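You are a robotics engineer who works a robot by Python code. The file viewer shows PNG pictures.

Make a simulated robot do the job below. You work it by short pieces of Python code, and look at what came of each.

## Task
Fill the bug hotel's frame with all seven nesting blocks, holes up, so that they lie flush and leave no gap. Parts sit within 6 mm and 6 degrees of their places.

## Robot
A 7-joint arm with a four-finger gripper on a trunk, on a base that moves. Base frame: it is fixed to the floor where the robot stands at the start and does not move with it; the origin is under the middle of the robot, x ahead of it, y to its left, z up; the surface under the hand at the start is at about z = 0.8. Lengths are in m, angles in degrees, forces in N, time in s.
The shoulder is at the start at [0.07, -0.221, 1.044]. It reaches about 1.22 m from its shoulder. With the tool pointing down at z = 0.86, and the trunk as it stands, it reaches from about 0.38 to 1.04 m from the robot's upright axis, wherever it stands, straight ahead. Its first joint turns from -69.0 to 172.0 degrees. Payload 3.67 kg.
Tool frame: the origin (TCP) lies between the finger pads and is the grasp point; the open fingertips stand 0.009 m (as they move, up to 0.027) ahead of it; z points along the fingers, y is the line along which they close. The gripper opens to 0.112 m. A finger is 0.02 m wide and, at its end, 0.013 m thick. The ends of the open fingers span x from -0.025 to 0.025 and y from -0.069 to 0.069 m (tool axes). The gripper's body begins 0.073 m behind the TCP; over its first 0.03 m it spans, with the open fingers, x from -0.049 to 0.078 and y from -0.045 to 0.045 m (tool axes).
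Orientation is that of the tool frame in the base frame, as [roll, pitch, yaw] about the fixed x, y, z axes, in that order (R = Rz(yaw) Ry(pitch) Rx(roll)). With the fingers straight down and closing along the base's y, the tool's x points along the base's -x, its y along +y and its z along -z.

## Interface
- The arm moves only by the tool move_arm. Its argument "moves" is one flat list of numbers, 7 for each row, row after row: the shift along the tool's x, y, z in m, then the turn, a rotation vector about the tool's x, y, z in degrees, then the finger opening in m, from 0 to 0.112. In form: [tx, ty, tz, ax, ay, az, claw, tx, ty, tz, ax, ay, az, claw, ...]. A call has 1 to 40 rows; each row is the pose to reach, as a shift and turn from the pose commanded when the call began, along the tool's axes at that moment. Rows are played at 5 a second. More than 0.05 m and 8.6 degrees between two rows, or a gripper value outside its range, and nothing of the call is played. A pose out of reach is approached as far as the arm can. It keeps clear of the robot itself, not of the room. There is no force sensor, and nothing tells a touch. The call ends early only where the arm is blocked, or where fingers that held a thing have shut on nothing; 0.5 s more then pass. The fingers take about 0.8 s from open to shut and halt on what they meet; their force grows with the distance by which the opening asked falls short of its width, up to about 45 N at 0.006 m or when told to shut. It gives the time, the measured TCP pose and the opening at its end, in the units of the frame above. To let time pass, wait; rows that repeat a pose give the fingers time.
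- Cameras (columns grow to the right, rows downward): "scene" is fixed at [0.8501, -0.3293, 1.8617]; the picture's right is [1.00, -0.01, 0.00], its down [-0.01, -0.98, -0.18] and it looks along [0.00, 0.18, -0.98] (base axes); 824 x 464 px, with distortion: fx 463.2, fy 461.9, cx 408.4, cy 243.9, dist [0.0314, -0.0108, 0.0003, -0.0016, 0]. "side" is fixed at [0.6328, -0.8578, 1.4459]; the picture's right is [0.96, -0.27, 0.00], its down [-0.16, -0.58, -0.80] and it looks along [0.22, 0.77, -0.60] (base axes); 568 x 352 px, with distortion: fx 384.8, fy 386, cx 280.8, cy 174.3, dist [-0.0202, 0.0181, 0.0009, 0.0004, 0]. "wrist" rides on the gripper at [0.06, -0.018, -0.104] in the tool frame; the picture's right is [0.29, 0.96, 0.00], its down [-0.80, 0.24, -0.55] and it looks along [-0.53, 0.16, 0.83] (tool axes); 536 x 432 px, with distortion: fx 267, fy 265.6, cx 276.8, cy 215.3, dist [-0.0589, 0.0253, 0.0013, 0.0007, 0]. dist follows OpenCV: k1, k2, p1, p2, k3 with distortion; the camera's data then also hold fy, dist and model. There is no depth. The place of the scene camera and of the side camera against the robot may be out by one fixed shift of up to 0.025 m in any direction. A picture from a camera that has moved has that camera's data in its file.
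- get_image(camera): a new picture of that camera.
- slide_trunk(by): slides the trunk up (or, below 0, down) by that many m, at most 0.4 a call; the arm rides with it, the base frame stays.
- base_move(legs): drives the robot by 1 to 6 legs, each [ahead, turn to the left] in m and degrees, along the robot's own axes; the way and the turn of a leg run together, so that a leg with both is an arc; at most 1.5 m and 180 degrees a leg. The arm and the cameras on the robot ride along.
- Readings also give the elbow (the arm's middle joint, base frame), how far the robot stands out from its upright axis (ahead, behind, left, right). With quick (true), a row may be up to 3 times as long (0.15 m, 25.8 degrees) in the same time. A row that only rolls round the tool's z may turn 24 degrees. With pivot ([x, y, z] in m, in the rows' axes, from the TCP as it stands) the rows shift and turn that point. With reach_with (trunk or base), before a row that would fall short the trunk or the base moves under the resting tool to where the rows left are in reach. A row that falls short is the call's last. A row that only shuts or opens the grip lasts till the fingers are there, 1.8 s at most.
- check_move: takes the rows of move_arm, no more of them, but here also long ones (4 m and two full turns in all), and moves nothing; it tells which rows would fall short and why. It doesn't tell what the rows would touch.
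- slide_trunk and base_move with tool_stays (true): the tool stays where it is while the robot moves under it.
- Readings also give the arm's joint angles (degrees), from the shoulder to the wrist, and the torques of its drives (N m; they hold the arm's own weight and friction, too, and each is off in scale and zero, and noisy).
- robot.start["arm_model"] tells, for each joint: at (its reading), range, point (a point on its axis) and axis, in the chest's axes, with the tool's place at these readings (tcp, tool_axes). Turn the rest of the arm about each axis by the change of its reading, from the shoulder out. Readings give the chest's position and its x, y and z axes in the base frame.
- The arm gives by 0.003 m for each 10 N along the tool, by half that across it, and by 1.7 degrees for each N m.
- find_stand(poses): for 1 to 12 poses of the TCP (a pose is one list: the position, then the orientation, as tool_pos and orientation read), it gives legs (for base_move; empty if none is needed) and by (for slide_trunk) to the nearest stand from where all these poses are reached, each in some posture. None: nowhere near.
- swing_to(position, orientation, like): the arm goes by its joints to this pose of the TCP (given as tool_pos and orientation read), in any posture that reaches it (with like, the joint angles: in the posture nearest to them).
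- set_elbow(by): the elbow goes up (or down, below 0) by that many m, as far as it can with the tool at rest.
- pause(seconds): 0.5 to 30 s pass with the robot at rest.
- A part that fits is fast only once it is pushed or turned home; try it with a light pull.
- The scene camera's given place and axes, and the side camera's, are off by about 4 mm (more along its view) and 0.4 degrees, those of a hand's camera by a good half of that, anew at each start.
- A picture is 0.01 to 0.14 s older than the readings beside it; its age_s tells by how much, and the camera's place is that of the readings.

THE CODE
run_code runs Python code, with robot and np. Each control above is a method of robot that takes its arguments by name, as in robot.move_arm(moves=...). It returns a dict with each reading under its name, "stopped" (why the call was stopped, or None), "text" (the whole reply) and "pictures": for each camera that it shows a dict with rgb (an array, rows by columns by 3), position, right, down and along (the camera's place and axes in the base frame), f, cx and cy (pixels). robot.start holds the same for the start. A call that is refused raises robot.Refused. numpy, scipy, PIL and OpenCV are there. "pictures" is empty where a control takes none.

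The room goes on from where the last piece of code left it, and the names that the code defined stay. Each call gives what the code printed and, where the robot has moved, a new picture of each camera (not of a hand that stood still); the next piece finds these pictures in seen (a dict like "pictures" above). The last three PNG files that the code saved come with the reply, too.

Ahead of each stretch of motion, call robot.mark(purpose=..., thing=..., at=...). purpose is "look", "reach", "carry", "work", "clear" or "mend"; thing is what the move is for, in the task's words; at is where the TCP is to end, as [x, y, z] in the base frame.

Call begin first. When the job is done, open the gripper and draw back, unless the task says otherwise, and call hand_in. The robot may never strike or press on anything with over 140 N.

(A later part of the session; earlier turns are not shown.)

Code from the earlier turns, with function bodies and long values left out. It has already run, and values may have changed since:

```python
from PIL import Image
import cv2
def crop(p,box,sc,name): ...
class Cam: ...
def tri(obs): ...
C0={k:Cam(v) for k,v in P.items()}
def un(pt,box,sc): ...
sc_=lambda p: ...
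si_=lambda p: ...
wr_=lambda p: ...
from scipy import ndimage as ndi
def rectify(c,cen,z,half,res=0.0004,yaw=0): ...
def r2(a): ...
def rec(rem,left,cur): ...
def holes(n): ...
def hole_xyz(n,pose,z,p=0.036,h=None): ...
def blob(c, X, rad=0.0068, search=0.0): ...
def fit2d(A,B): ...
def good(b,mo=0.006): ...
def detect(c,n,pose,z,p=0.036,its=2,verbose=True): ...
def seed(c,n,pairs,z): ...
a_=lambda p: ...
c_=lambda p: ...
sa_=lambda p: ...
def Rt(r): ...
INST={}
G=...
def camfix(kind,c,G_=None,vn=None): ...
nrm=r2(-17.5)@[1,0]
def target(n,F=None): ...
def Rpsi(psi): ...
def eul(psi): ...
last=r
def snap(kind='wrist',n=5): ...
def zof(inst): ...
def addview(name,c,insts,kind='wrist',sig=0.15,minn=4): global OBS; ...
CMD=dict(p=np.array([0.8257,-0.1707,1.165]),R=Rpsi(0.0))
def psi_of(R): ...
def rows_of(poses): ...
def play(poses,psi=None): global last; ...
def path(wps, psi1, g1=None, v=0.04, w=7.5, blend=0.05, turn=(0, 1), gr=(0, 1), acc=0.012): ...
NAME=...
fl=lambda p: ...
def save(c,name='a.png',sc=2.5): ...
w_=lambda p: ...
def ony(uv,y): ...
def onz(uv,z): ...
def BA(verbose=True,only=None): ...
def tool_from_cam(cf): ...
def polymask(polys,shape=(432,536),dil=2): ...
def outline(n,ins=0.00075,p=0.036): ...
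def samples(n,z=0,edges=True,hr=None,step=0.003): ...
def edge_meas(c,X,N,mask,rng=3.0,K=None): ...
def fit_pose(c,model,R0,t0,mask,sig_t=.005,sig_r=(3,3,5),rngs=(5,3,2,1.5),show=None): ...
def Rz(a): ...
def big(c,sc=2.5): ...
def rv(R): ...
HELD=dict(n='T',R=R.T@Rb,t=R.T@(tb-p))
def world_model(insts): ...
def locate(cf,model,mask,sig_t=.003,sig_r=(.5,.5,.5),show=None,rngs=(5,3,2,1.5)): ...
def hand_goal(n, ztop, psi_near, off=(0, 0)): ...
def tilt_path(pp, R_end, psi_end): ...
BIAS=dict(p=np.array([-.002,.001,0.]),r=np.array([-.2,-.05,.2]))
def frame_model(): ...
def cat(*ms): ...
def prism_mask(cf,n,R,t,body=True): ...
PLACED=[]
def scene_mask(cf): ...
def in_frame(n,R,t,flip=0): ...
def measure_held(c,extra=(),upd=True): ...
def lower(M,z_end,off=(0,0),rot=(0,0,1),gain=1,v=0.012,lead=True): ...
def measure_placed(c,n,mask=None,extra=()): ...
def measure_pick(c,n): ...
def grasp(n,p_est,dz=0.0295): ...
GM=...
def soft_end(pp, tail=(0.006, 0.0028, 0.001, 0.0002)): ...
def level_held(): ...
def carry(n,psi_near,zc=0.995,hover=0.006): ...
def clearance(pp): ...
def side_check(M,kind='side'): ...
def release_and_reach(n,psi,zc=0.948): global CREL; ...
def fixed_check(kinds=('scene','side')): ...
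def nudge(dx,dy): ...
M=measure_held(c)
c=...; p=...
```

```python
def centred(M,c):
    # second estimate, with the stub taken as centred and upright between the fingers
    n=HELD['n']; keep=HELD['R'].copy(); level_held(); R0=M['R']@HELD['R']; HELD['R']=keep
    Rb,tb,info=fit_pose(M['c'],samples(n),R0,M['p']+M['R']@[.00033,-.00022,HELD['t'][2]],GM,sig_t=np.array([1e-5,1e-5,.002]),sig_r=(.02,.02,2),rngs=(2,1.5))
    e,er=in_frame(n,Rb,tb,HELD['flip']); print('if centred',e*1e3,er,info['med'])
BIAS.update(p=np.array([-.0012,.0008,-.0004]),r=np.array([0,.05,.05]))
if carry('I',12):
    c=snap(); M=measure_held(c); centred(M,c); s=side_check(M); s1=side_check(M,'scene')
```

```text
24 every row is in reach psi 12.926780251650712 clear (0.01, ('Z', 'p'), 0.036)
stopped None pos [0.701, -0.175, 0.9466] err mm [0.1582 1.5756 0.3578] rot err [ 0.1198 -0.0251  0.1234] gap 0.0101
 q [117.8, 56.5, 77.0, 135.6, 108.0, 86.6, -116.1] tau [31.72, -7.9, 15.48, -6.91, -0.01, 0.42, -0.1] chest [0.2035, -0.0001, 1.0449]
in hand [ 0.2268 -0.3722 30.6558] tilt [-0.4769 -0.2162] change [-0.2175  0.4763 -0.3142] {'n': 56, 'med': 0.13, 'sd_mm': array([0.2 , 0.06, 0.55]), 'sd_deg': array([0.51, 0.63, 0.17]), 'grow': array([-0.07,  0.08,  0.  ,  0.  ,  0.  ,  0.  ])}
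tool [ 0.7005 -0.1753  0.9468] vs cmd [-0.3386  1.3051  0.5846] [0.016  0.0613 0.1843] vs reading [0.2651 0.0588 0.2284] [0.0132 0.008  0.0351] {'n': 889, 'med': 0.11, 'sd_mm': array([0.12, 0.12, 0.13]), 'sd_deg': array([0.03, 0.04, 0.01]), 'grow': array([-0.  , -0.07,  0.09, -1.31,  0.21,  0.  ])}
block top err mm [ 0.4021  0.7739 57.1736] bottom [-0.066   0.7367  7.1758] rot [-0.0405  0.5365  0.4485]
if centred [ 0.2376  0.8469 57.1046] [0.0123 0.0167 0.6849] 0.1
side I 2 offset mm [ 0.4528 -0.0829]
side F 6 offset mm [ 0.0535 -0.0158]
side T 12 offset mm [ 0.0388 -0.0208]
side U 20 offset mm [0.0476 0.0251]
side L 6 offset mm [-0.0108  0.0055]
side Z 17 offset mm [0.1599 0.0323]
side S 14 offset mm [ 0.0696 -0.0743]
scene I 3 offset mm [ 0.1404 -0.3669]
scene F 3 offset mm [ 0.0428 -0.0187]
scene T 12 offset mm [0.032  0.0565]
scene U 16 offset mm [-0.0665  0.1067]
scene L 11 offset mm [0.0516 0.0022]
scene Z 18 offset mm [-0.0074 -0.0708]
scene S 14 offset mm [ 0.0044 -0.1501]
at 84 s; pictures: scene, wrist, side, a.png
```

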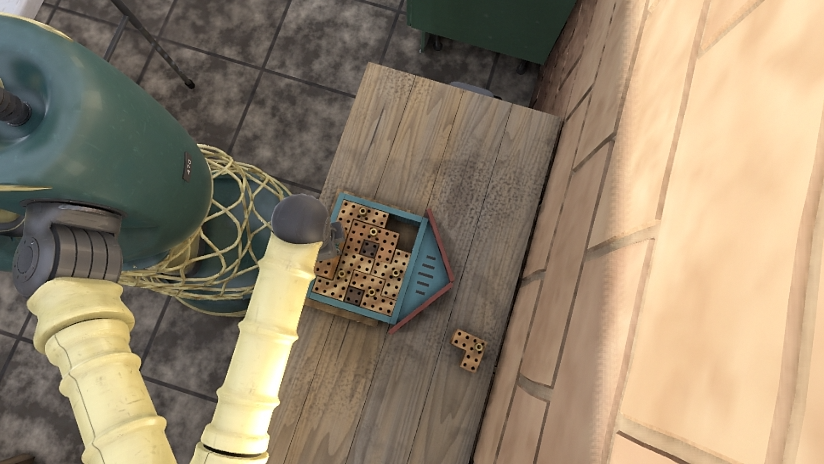

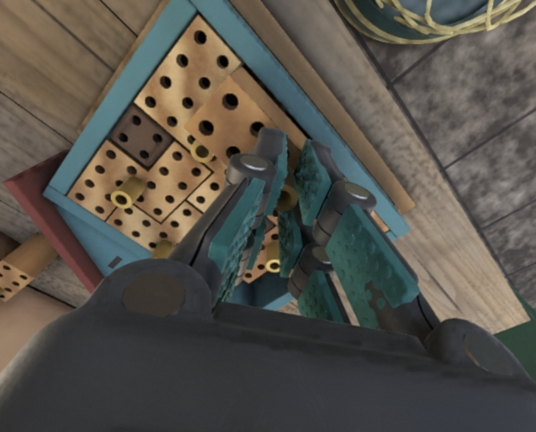

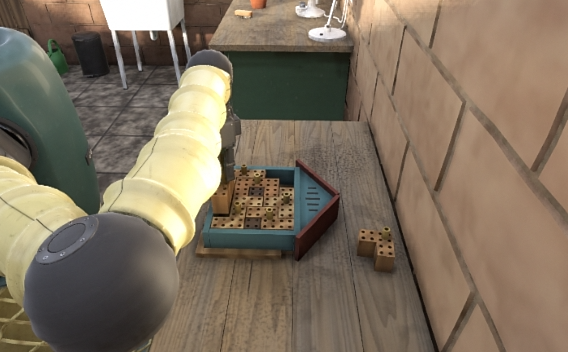

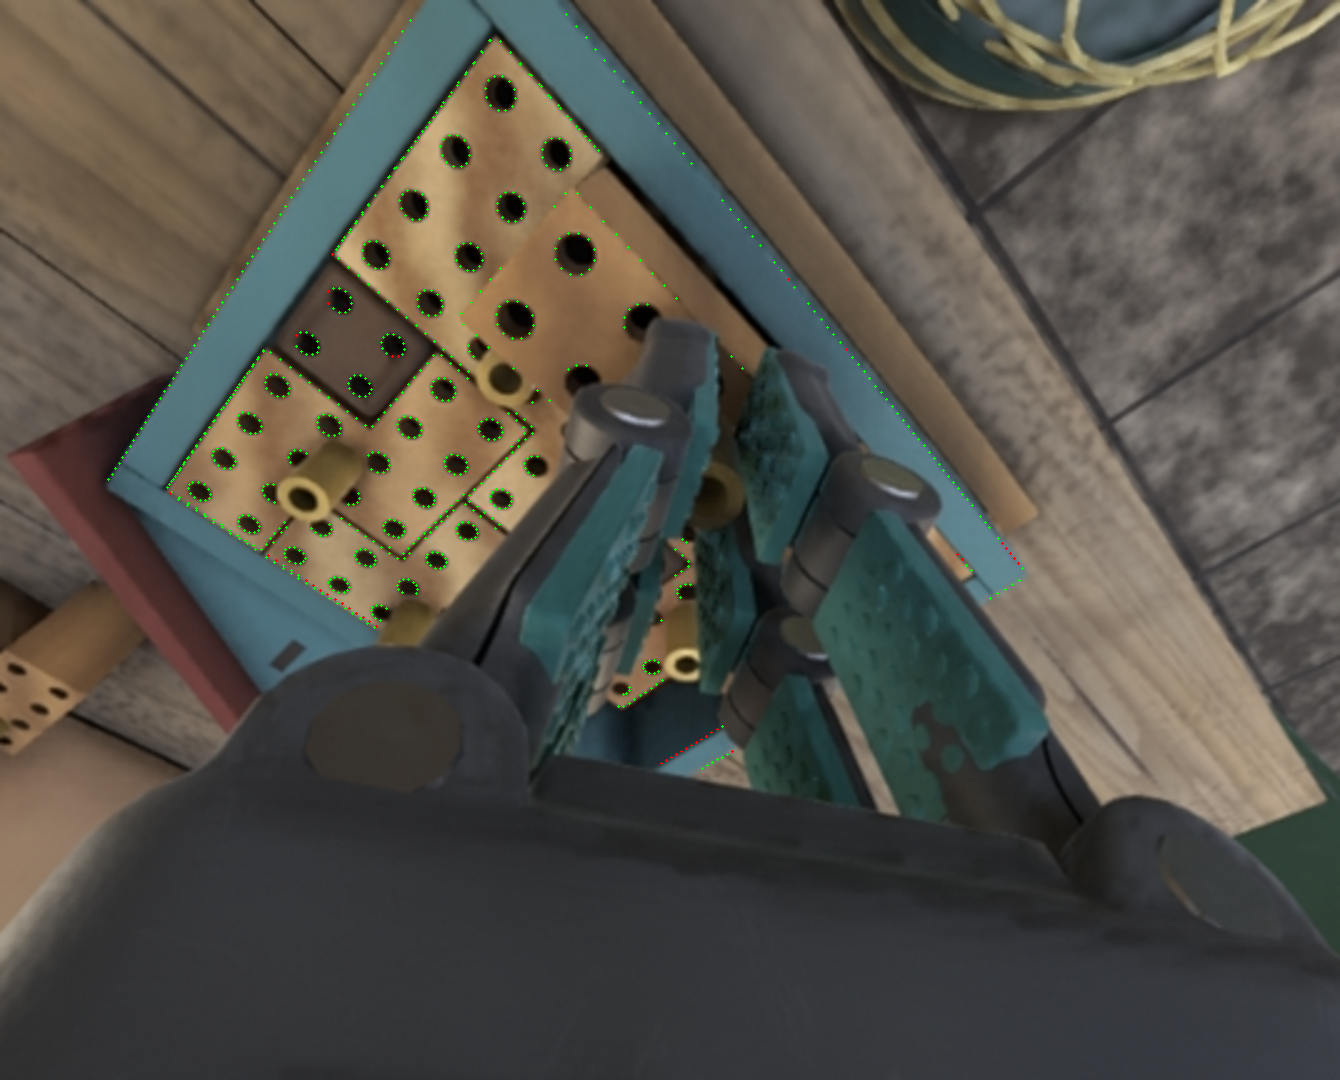

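```python
M['e'][:2]=M['eb'][:2]=[.0003,.00065]; M['er'][2]=0.52
lower(M,0.0465,off=(0,.0001),rot=(0,0,1),v=0.004)
c=snap(); M=measure_held(c); centred(M,c); s1=side_check(M,'scene')
```

```text
correct [-0.4464 -0.4371  0.    ] [ 0.    0.   -0.52] dz -10.67356621649338
stopped None pos [0.6998, -0.1752, 0.9373] err mm [-0.5953  1.8127  1.7314] rot err [ 0.0219 -0.0477  0.1432] gap 0.0101
 q [117.3, 56.7, 76.3, 136.1, 106.9, 85.9, -115.4] tau [34.22, -7.45, 15.66, -5.56, 0.28, 0.31, 0.04] chest [0.2035, -0.0001, 1.0449]
in hand [ 0.2792 -0.3415 30.5062] tilt [-0.8591 -0.3898] change [-0.1735  0.3822  0.0034] {'n': 58, 'med': 0.11, 'sd_mm': array([0.19, 0.06, 0.54]), 'sd_deg': array([0.5 , 0.56, 0.17]), 'grow': array([-0.08,  0.08,  0.  ,  0.  ,  0.  ,  0.  ])}
tool [ 0.6995 -0.1762  0.9368] vs cmd [-0.9091  0.7774  1.2422] [0.0875 0.07   0.2208] vs reading [-0.5205  0.8236 -0.2071] [0.0024 0.0962 0.1585] {'n': 902, 'med': 0.11, 'sd_mm': array([0.11, 0.1 , 0.12]), 'sd_deg': array([0.03, 0.04, 0.01]), 'grow': array([-0.  , -0.05,  0.09, -1.33,  0.21,  0.  ])}
block top err mm [-0.3616 -0.4147 47.3068] bottom [-1.2205 -0.4261 -2.6858] rot [-0.0134  0.9842 -0.0378]
if centred [-0.4649 -0.3399 47.0864] [0.0774 0.0467 0.1872] 0.11
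scene I 1 offset mm [-0.051   0.0102]
scene F 3 offset mm [0.0562 0.0005]
scene T 12 offset mm [0.0329 0.0603]
scene U 16 offset mm [-0.0684  0.0785]
scene L 11 offset mm [ 0.0629 -0.0256]
scene Z 17 offset mm [ 0.0057 -0.1078]
scene S 14 offset mm [ 0.0001 -0.1546]
at 85 s; pictures: scene, wrist, side, a.png
```

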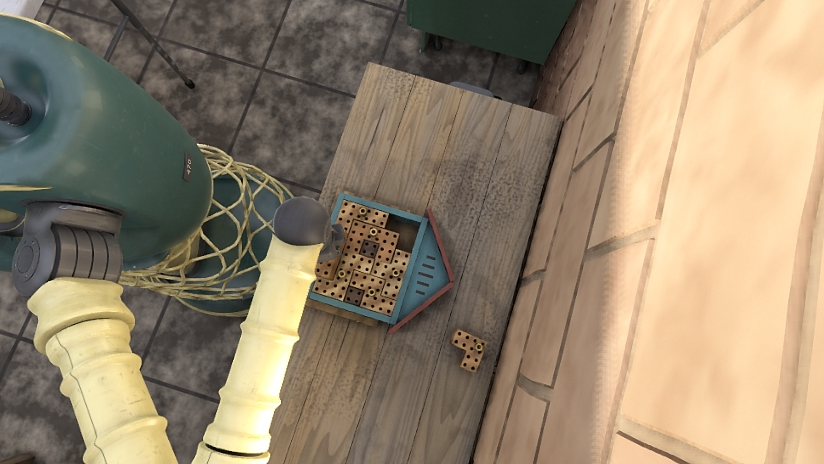

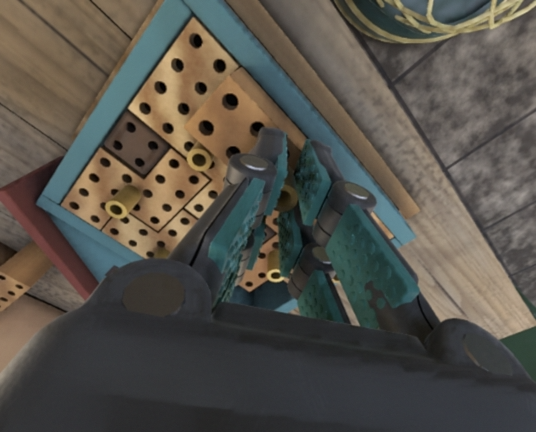

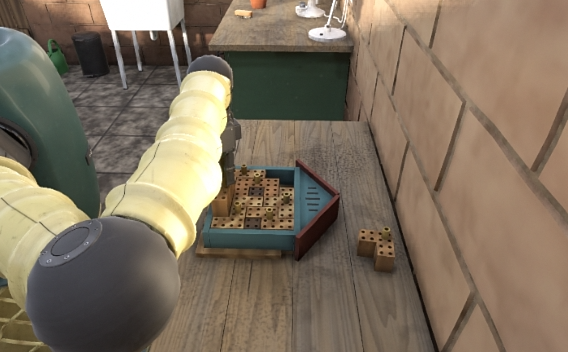

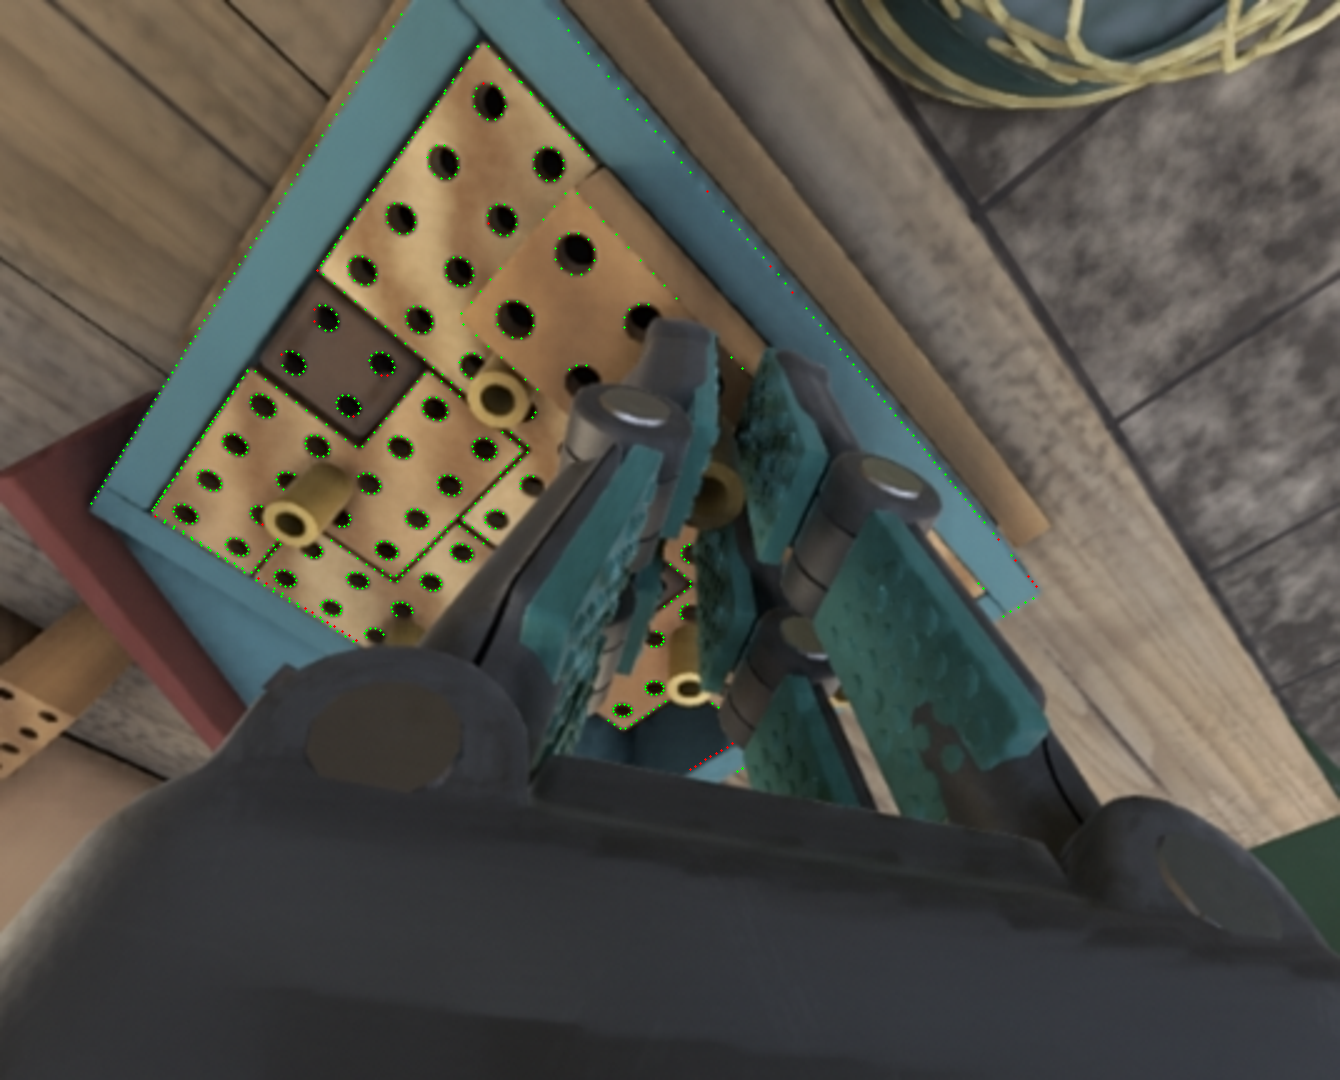

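```python
M['e'][:2]=M['eb'][:2]=[-.00045,-.00035]; M['e'][2]=0.0471
lower(M,-0.0006,off=(0,.0001),rot=(0,0,0))
c=snap(); M=measure_held(c); centred(M,c)
```

```text
correct [0.5635 0.2957 0.    ] [0. 0. 0.] dz -47.7
stopped None pos [0.7007, -0.1757, 0.8897] err mm [-0.2589  1.017   1.8314] rot err [-0.0757 -0.0692  0.2431] gap 0.0101
 q [113.3, 56.6, 74.0, 137.3, 101.3, 83.3, -114.3] tau [32.97, -6.72, 14.26, -3.33, 0.36, 0.4, 0.07] chest [0.2034, 0.0, 1.0448]
in hand [ 0.0407 -0.3024 30.9309] tilt [6.273  1.1816] change [ 1.5926 -7.1424 -0.387 ] {'n': 59, 'med': 0.2, 'sd_mm': array([0.19, 0.06, 0.67]), 'sd_deg': array([0.55, 1.16, 0.18]), 'grow': array([1.24, 0.07, 0.  , 0.  , 0.  , 0.  ])}
tool [ 0.6997 -0.1762  0.8894] vs cmd [-1.256   0.5032  1.5676] [0.0232 0.051  0.2158] vs reading [-0.4942 -0.4057  0.2195] [ 0.113   0.0685 -0.0233] {'n': 762, 'med': 0.12, 'sd_mm': array([0.06, 0.07, 0.08]), 'sd_deg': array([0.02, 0.03, 0.01]), 'grow': array([-0.01,  0.06,  0.15, -1.39,  0.13,  0.  ])}
block top err mm [ 0.0458 -0.2064 -0.4922] bottom [  5.299    1.6461 -50.1809] rot [ 2.1086 -6.0388  0.3546]
if centred [-0.243  -0.2912 -0.0629] [0.022  0.0095 0.051 ] 0.12
at 86 s; pictures: scene, wrist, side, a.png
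```

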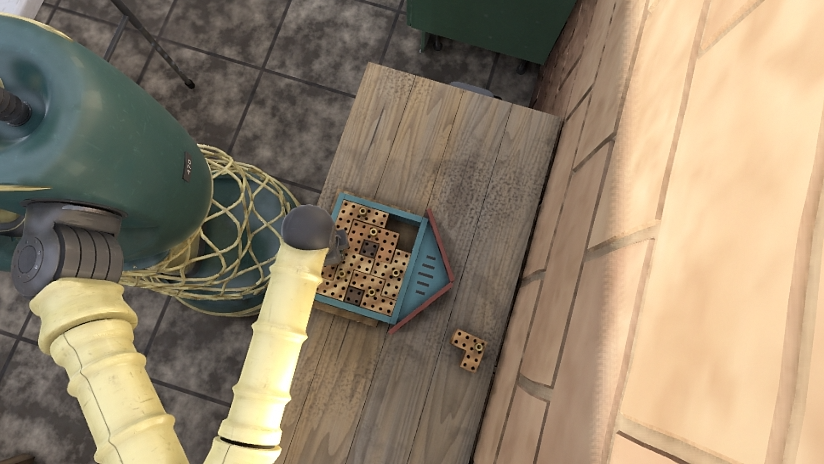

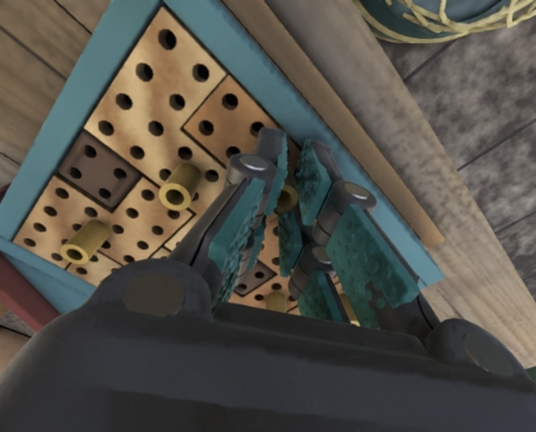

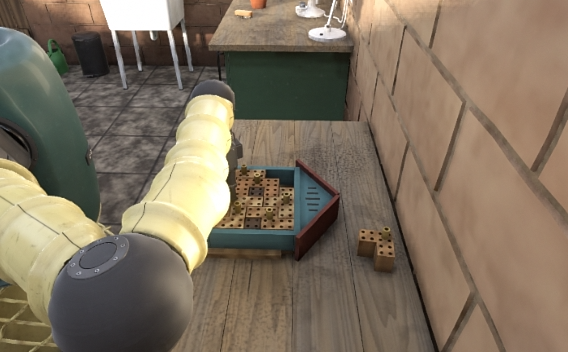

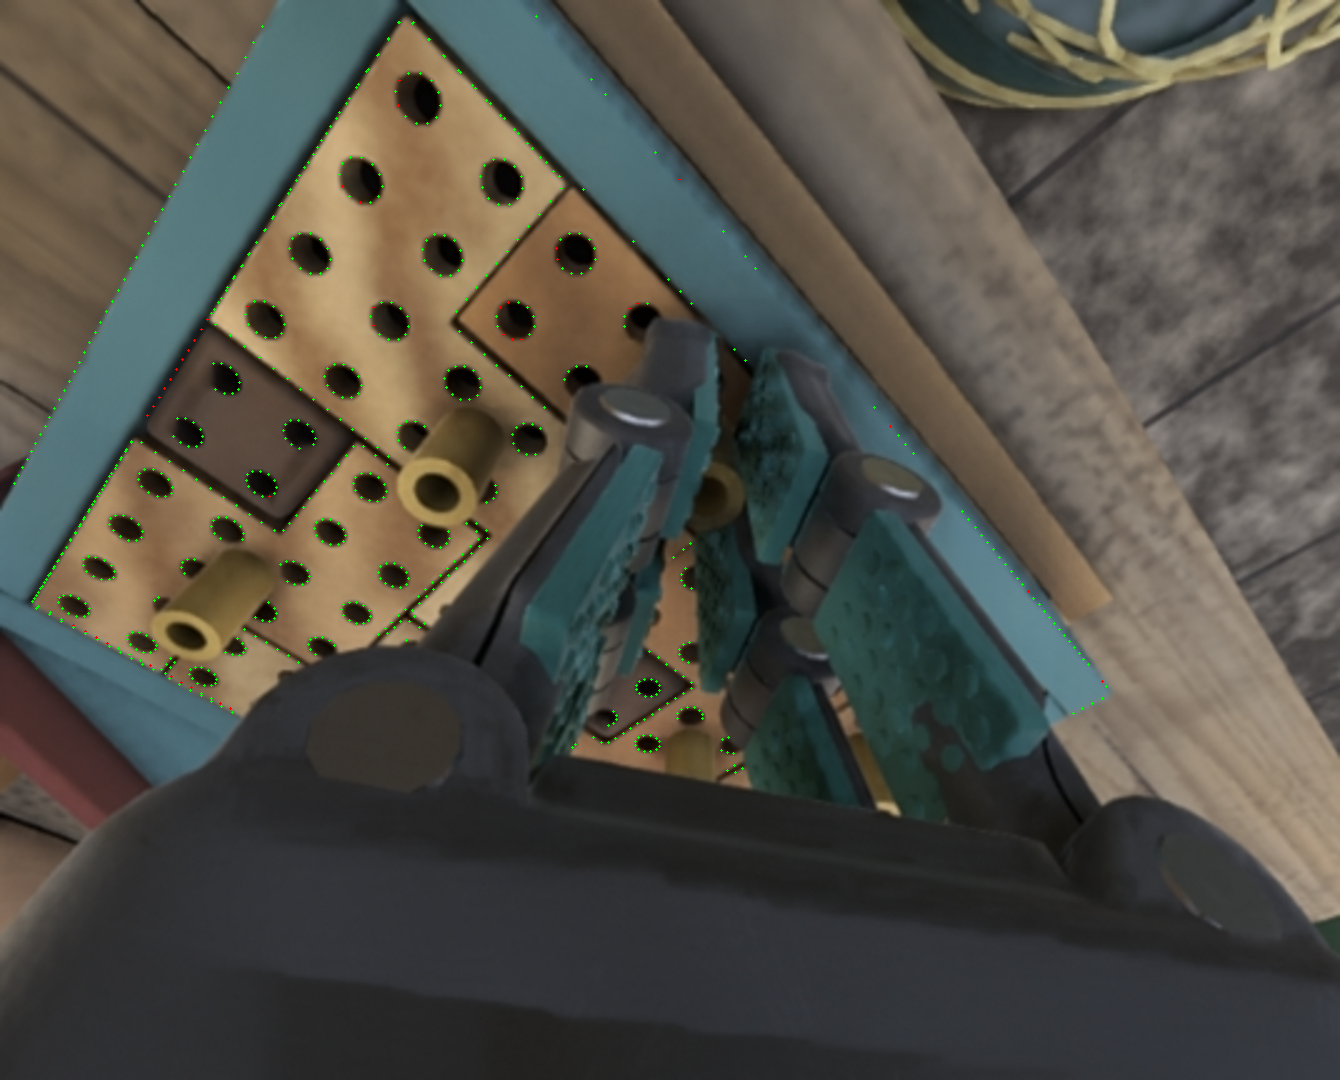

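```python
def wallview(cam,d):
    t=r2(-17.4)@[0,1]; n_=r2(-17.4)@[1,0]
    a,z=np.meshgrid(np.arange(0.25,-0.25,-.001),np.arange(1.2,0.78,-.001))
    X=np.c_[a.ravel()[:,None]*t+n_*d,z.ravel()]; uv=cam.proj(X).reshape(*a.shape,2).astype(np.float32)
    return np.clip(cv2.remap(cam.rgb.astype(np.float32),uv[...,0],uv[...,1],cv2.INTER_CUBIC),0,255)
cs,ci=camfix('scene',C0['scene']),camfix('side',C0['side'])
hp=lambda v:ndi.gaussian_filter(np.log(v.mean(2)+5),2)-ndi.gaussian_filter(np.log(v.mean(2)+5),10)
for d in np.arange(1.125,1.17,.005):
    A,B=wallview(cs,d),wallview(ci,d); m=ndi.binary_erosion((A.sum(2)>0)&(B.sum(2)>0),iterations=25); m[380:]=False
    o=[]
    for sl in(slice(0,190),slice(190,380)): o.append(np.corrcoef(hp(A)[sl][m[sl]],hp(B)[sl][m[sl]])[0,1].round(2))
    print(round(d,3),o)
Image.fromarray(np.hstack([wallview(cs,1.142),wallview(ci,1.142)]).astype(np.uint8)).save('a.png')
print(INST['V','t'][:2]@(r2(-17.4)@[1,0]))
```

```text
1.125 [np.float64(0.04), np.float64(-0.29)]
1.13 [np.float64(-0.24), np.float64(-0.24)]
1.135 [np.float64(0.04), np.float64(0.09)]
1.14 [np.float64(0.68), np.float64(0.59)]
1.145 [np.float64(-0.01), np.float64(-0.07)]
1.15 [np.float64(-0.27), np.float64(-0.36)]
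1.155 [np.float64(0.02), np.float64(0.07)]
1.16 [np.float64(0.05), np.float64(0.03)]
1.165 [np.float64(0.02), np.float64(0.0)]
1.0768733807250142
at 86 s; pictures: a.png
```

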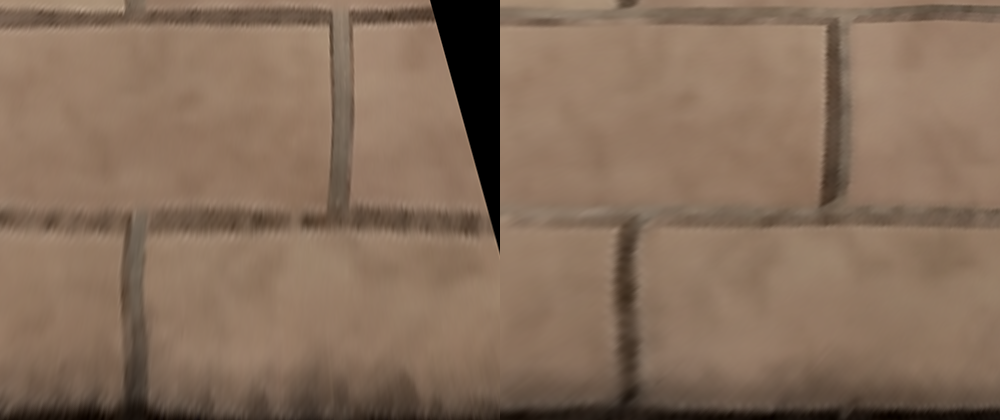

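```python
BIAS.update(p=np.array([-.0002,.0015,-.0003]))
n='V';psi=-18;zc=0.948
h=HELD['n']; a=CMD['p'].copy()
pg=np.r_[INST[n,'t'][:2],G['zt'][0]+0.058]-BIAS['p']; top=np.r_[pg[:2]-0.008*nrm,zc]
L=np.linalg.norm((pg-a)[:2])+zc-a[2]+zc-pg[2]-.025
g=CMD['g']; CMD['g']=0.034
pp=path([[a[0],a[1],zc],top,pg],psi,blend=[(0.025,0.04),(0.04,0.024)],turn=(0.04/L,0.8),acc=0.009); CMD['g']=g
pp=soft_end(tilt_path(pp,Rpsi(psi),psi))
ck=robot.check_move(moves=rows_of(pp))['text']; print(len(pp),ck)
if 'every row' in ck:
    robot.mark(purpose='clear',thing=NAME[h],at=fl(a))
    play([(a,CMD['R'],0.034)]); assert last['finger_gap']>0.028
    PLACED.append(h); INST[h,'p']=target(h); HELD['n']=None
    robot.mark(purpose='reach',thing=NAME[n],at=fl(pg-[0,0,.028]))
    play(pp,psi)
    c=snap(); p,R,info=measure_pick(c,'V'); fc=fixed_check()
```

```text
19 every row is in reach
stopped None pos [0.7008, -0.1749, 0.8884] err mm [-0.1589  1.817   0.5314] rot err [-0.0757 -0.0692  0.2431] gap 0.034
 q [113.3, 56.5, 73.9, 137.3, 101.1, 83.2, -114.2] tau [33.94, -7.21, 15.6, -3.87, 0.39, 0.26, 0.05] chest [0.2034, -0.0001, 1.0447]
stopped None pos [1.0116, -0.3739, 0.908] err mm [-0.1255  0.91    1.0378] rot err [ 0.031   0.0951 -0.1   ] gap 0.034
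 q [110.0, 53.3, 70.8, 90.3, 101.9, 87.0, -127.2] tau [48.01, -8.01, 18.59, -2.92, 0.17, 0.33, 0.18] chest [0.2041, -0.0013, 1.0438]
tool [ 1.0112 -0.3728  0.9072] vs cmd [-0.4844  2.0182  0.1974] [0.0993 0.2144 0.0371] vs reading [ 0.1683 -0.7827 -0.4039] [ 0.0004 -0.0005  0.0162] {'n': 151, 'med': 0.13, 'sd_mm': array([0.05, 0.05, 0.15]), 'sd_deg': array([0.01, 0.01, 0.05]), 'grow': array([-0.02,  0.03,  0.  ,  0.  ,  0.  ,  0.  ])}
stub from tool [  0.2844  -0.5182 -58.4974]
scene T 9 from place mm [0.96 0.24] yaw -0.05
scene U 14 from place mm [-0.43 -1.03] yaw -0.03
scene L 9 from place mm [-1.01  0.13] yaw -0.18
scene Z 13 from place mm [0.04 0.3 ] yaw 0.07
scene S 7 from place mm [0.66 0.22] yaw -0.06
scene I 6 from place mm [-0.19 -0.33] yaw -0.12
side U 11 from place mm [-0.25 -1.12] yaw -0.22
side L 10 from place mm [-0.93  0.26] yaw -0.16
side I 4 from place mm [-0.16 -0.23] yaw -0.22
at 91 s; pictures: scene, wrist, side, a.png
```

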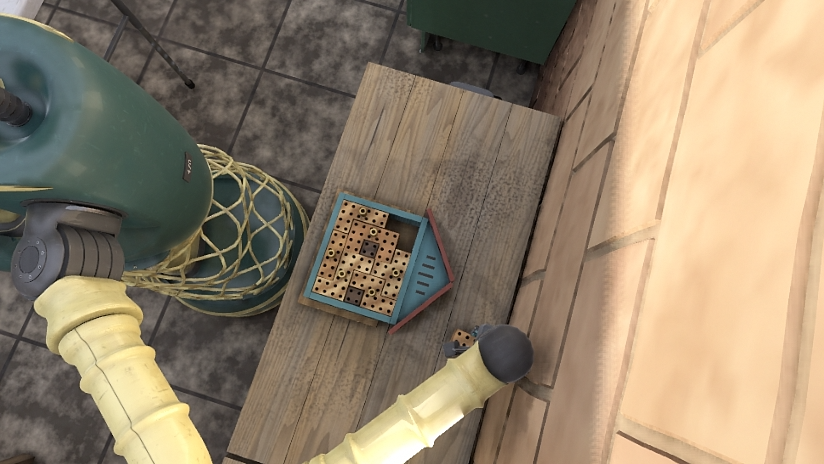

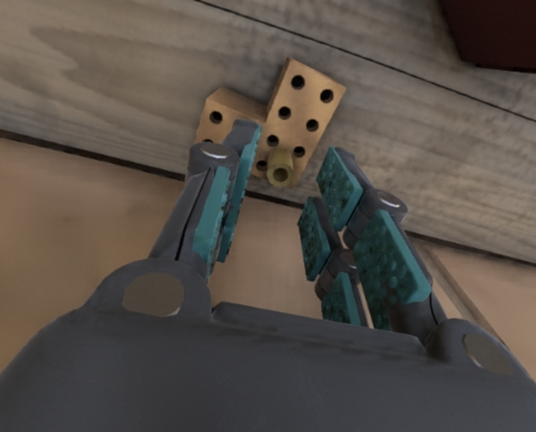

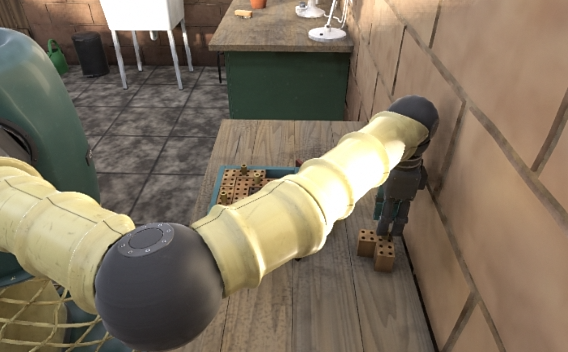

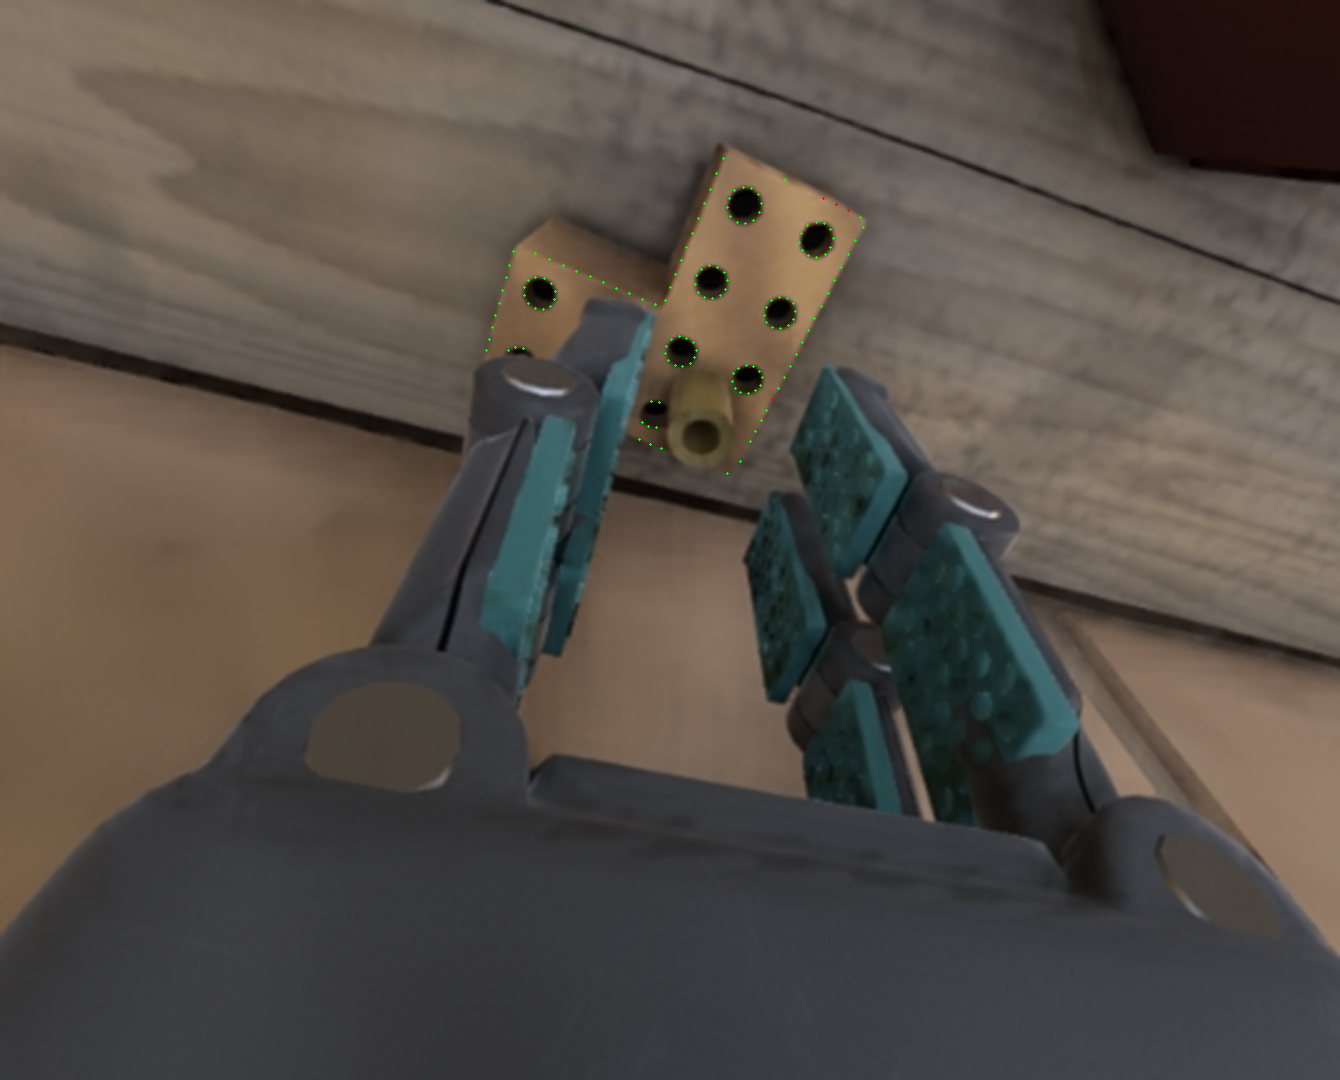

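```python
INST['I','p'][:2]=target('I')[:2]+r2(INST['F','t'][2])@[-.0002,-.0003]
grasp('V',p)
```

```text
shift [  0.2844  -0.5182 -28.9974]
stopped None pos [1.013, -0.3748, 0.8777] err mm [ 0.9901  0.5282 -0.2649] rot err [ 0.062   0.1902 -0.1   ] gap 0.0098
 q [108.3, 53.4, 69.8, 90.5, 101.0, 84.7, -127.3] tau [46.45, -7.05, 19.61, -4.57, 0.21, 0.46, 0.01] chest [0.2042, -0.0013, 1.0438]
in hand [ 0.3802 -0.3262 28.093 ] tilt [0.054  0.1806] world rot [-0.137   0.2272  2.3384] {'n': 115, 'med': 0.16, 'sd_mm': array([0.04, 0.03, 0.2 ]), 'sd_deg': array([0.21, 0.33, 0.06]), 'grow': array([-0.1 ,  0.08,  0.  ,  0.  ,  0.  ,  0.  ])}
at 93 s; pictures: scene, wrist, side, a.png
```

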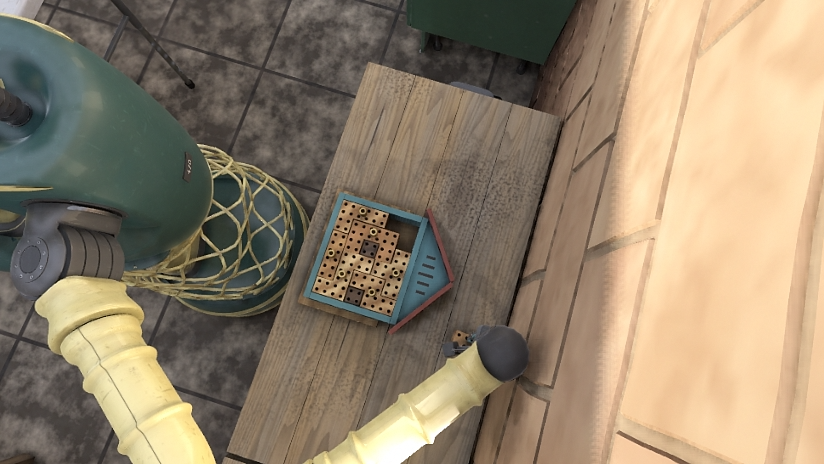

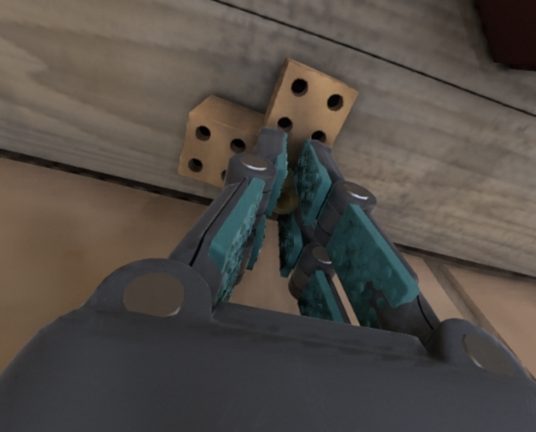

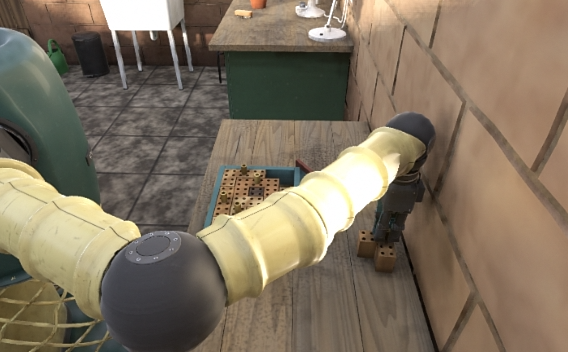

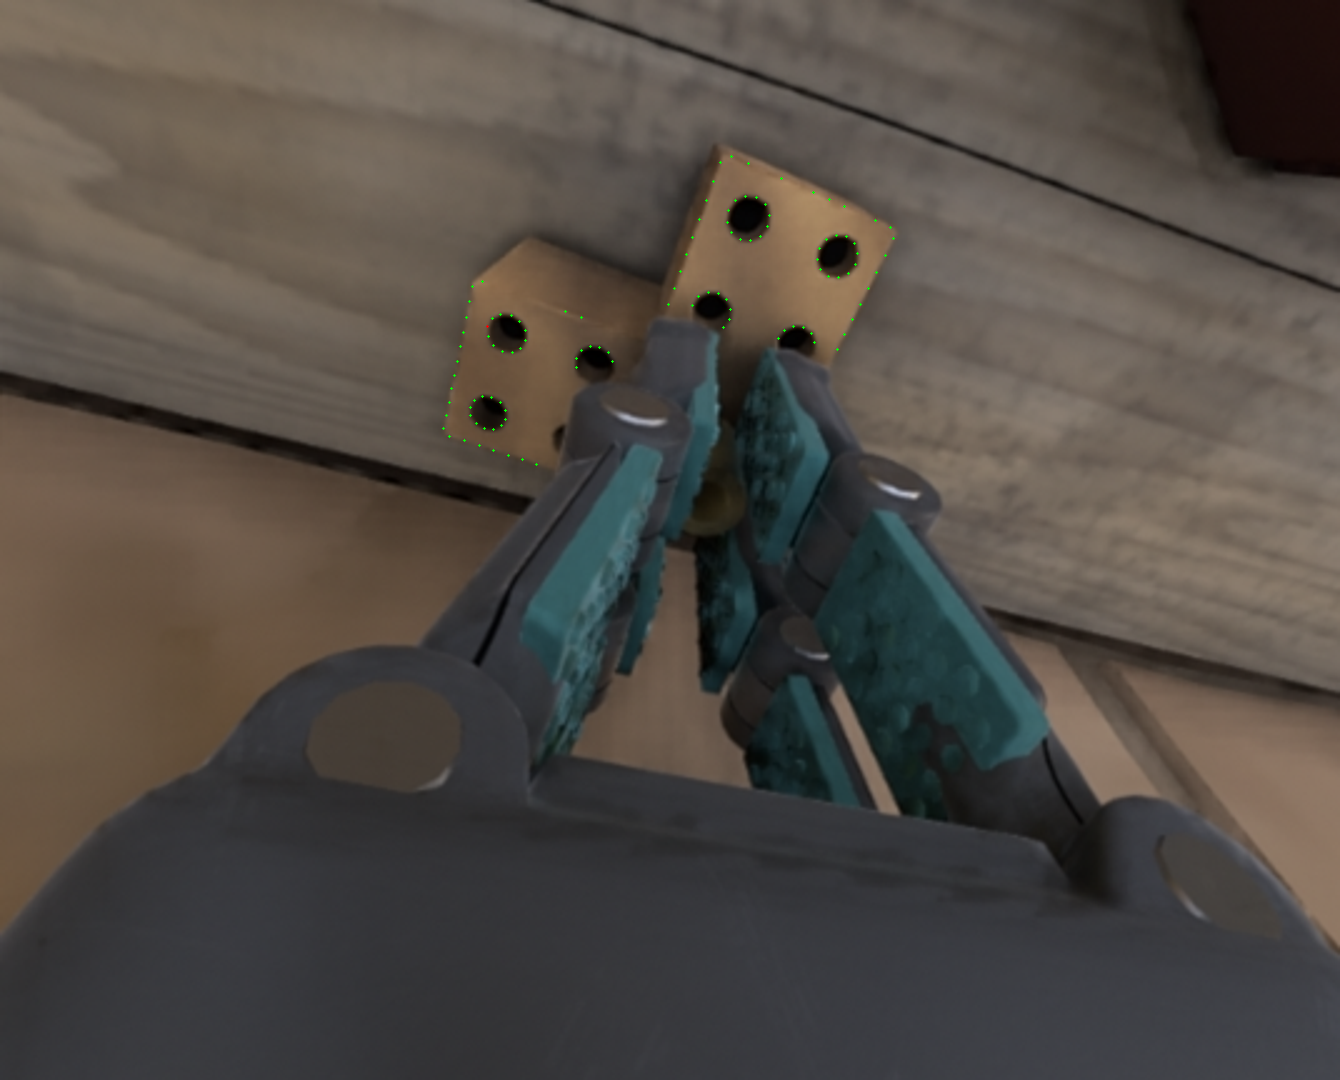

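```python
BIAS.update(p=np.array([-.0008,.0012,-.0003]),r=np.array([0,.08,.05]))
if carry('V',-13):
    c=snap(); M=measure_held(c); centred(M,c); s=side_check(M); s1=side_check(M,'scene')
```

```text
17 every row is in reach psi -13.062382885948892 clear (0.0203, ('U', 'p'), 0.041)
stopped None pos [0.8711, -0.1149, 0.945] err mm [0.4178 2.0938 1.6096] rot err [ 0.0975  0.0572 -0.0875] gap 0.0098
 q [114.2, 42.0, 74.4, 112.3, 106.9, 84.3, -99.7] tau [46.38, -2.43, 18.98, -5.39, 0.41, 0.53, 0.16] chest [0.2045, -0.0004, 1.0442]
in hand [ 0.2894 -0.3208 28.0697] tilt [ 0.1912 -0.0477] change [-0.0474 -0.1913 -0.1717] {'n': 122, 'med': 0.15, 'sd_mm': array([0.05, 0.03, 0.24]), 'sd_deg': array([0.26, 0.37, 0.06]), 'grow': array([-0.09,  0.08,  0.  ,  0.  ,  0.  ,  0.  ])}
tool [ 0.8701 -0.1155  0.944 ] vs cmd [-0.548   1.5015  0.6292] [-0.0331 -0.0579 -0.0864] vs reading [-0.4708 -0.0724 -0.6745] [-0.0421 -0.2356  0.0606] {'n': 627, 'med': 0.15, 'sd_mm': array([0.32, 0.11, 0.08]), 'sd_deg': array([0.03, 0.1 , 0.01]), 'grow': array([-0.03,  0.05,  0.23, -0.48,  0.34,  0.  ])}
block top err mm [ 0.3095  0.3801 56.9519] bottom [0.5964 0.4417 6.9528] rot [ 0.0705 -0.3288  0.0354]
if centred [ 0.2656  0.4672 56.8572] [ 0.0092 -0.1419  0.138 ] 0.18
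side V 4 offset mm [0.5122 0.0738]
side F 3 offset mm [0.0597 0.0062]
side T 12 offset mm [ 0.0689 -0.0171]
side U 8 offset mm [0.0254 0.0784]
side Z 2 offset mm [ 0.0584 -0.0116]
side S 12 offset mm [ 0.0847 -0.0347]
scene U 5 offset mm [-0.1137  0.0437]
scene L 8 offset mm [-0.0667 -0.0245]
scene Z 8 offset mm [-0.0976 -0.071 ]
scene S 2 offset mm [ 0.1015 -0.2066]
scene I 10 offset mm [ 0.0105 -0.0657]
at 96 s; pictures: scene, wrist, side, a.png
```

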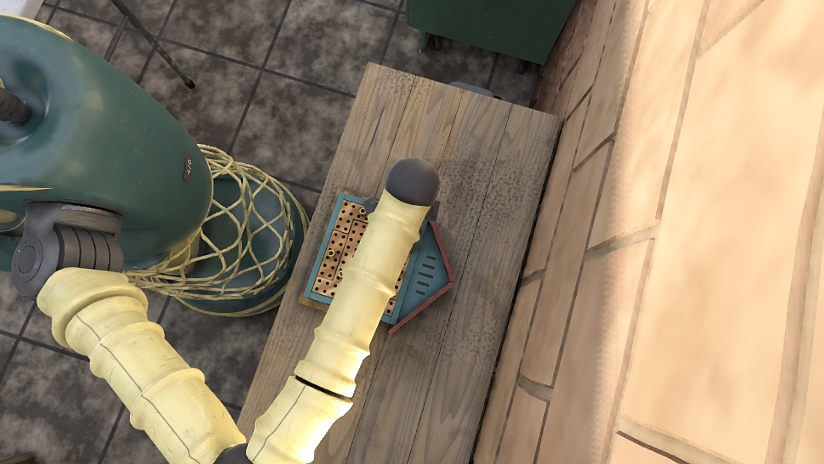

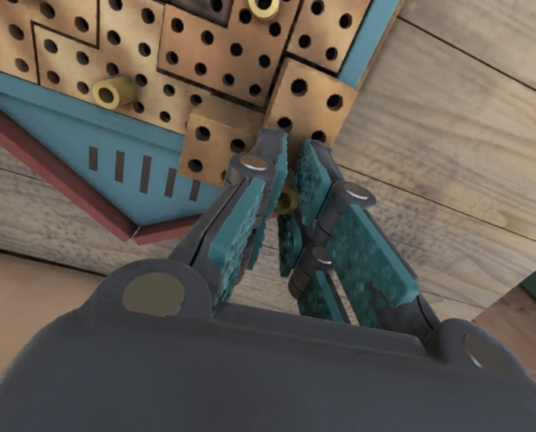

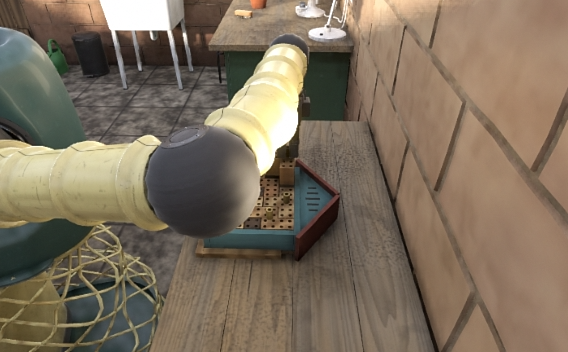

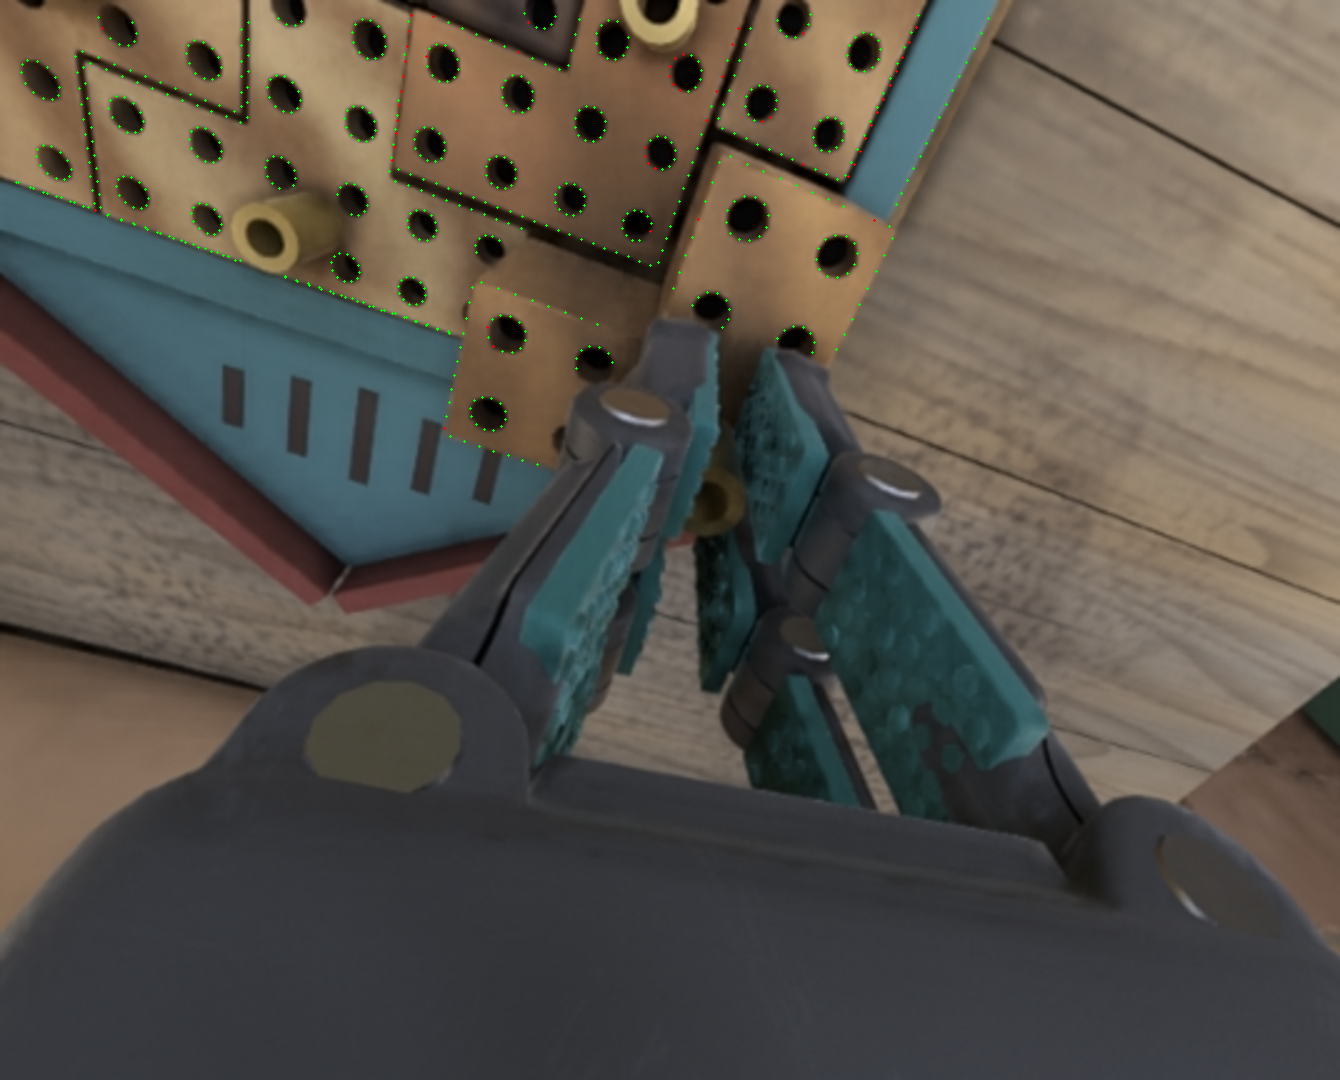

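```python
M['e'][:2]=M['eb'][:2]=[.00055,.00045]
lower(M,0.0462,off=(-.0003,-.0001),rot=(0,0,0),v=0.004)
c=snap(); M=measure_held(c); centred(M,c); s=side_check(M)
```

```text
correct [-0.9752 -0.2721  0.    ] [0. 0. 0.] dz -10.751914718965763
stopped None pos [0.8687, -0.1139, 0.9329] err mm [-1.007   3.3659  0.2615] rot err [ 0.0975  0.0572 -0.0875] gap 0.0098
 q [112.9, 42.2, 74.7, 112.8, 105.7, 84.0, -99.1] tau [43.91, -2.64, 18.3, -6.21, 0.4, 0.27, -0.02] chest [0.2044, -0.0005, 1.0443]
in hand [ 0.2874 -0.3094 28.1434] tilt [0.1446 0.1217] change [0.1693 0.0466 0.0077] {'n': 119, 'med': 0.16, 'sd_mm': array([0.04, 0.03, 0.24]), 'sd_deg': array([0.26, 0.36, 0.06]), 'grow': array([-0.04,  0.08,  0.  ,  0.  ,  0.  ,  0.  ])}
tool [ 0.8688 -0.1151  0.9325] vs cmd [-0.9332  2.1513 -0.1841] [-0.0241 -0.0385 -0.1197] vs reading [ 0.1862  1.339  -0.4879] [ 0.0026 -0.17   -0.0014] {'n': 588, 'med': 0.14, 'sd_mm': array([0.26, 0.1 , 0.07]), 'sd_deg': array([0.03, 0.08, 0.01]), 'grow': array([-0.05,  0.06,  0.24, -0.47,  0.35,  0.  ])}
block top err mm [-1.1109  0.3489 45.313 ] bottom [-0.8724  0.2625 -4.6863] rot [-0.099  -0.2732 -0.0056]
if centred [-1.1559  0.4234 45.3512] [ 0.0112 -0.121   0.0948] 0.17
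side V 4 offset mm [-0.5245  0.7159]
side F 1 offset mm [0.0411 0.0049]
side T 13 offset mm [ 0.0413 -0.0153]
side U 8 offset mm [0.051  0.0719]
side S 10 offset mm [ 0.0874 -0.1461]
at 98 s; pictures: scene, wrist, side, a.png
```

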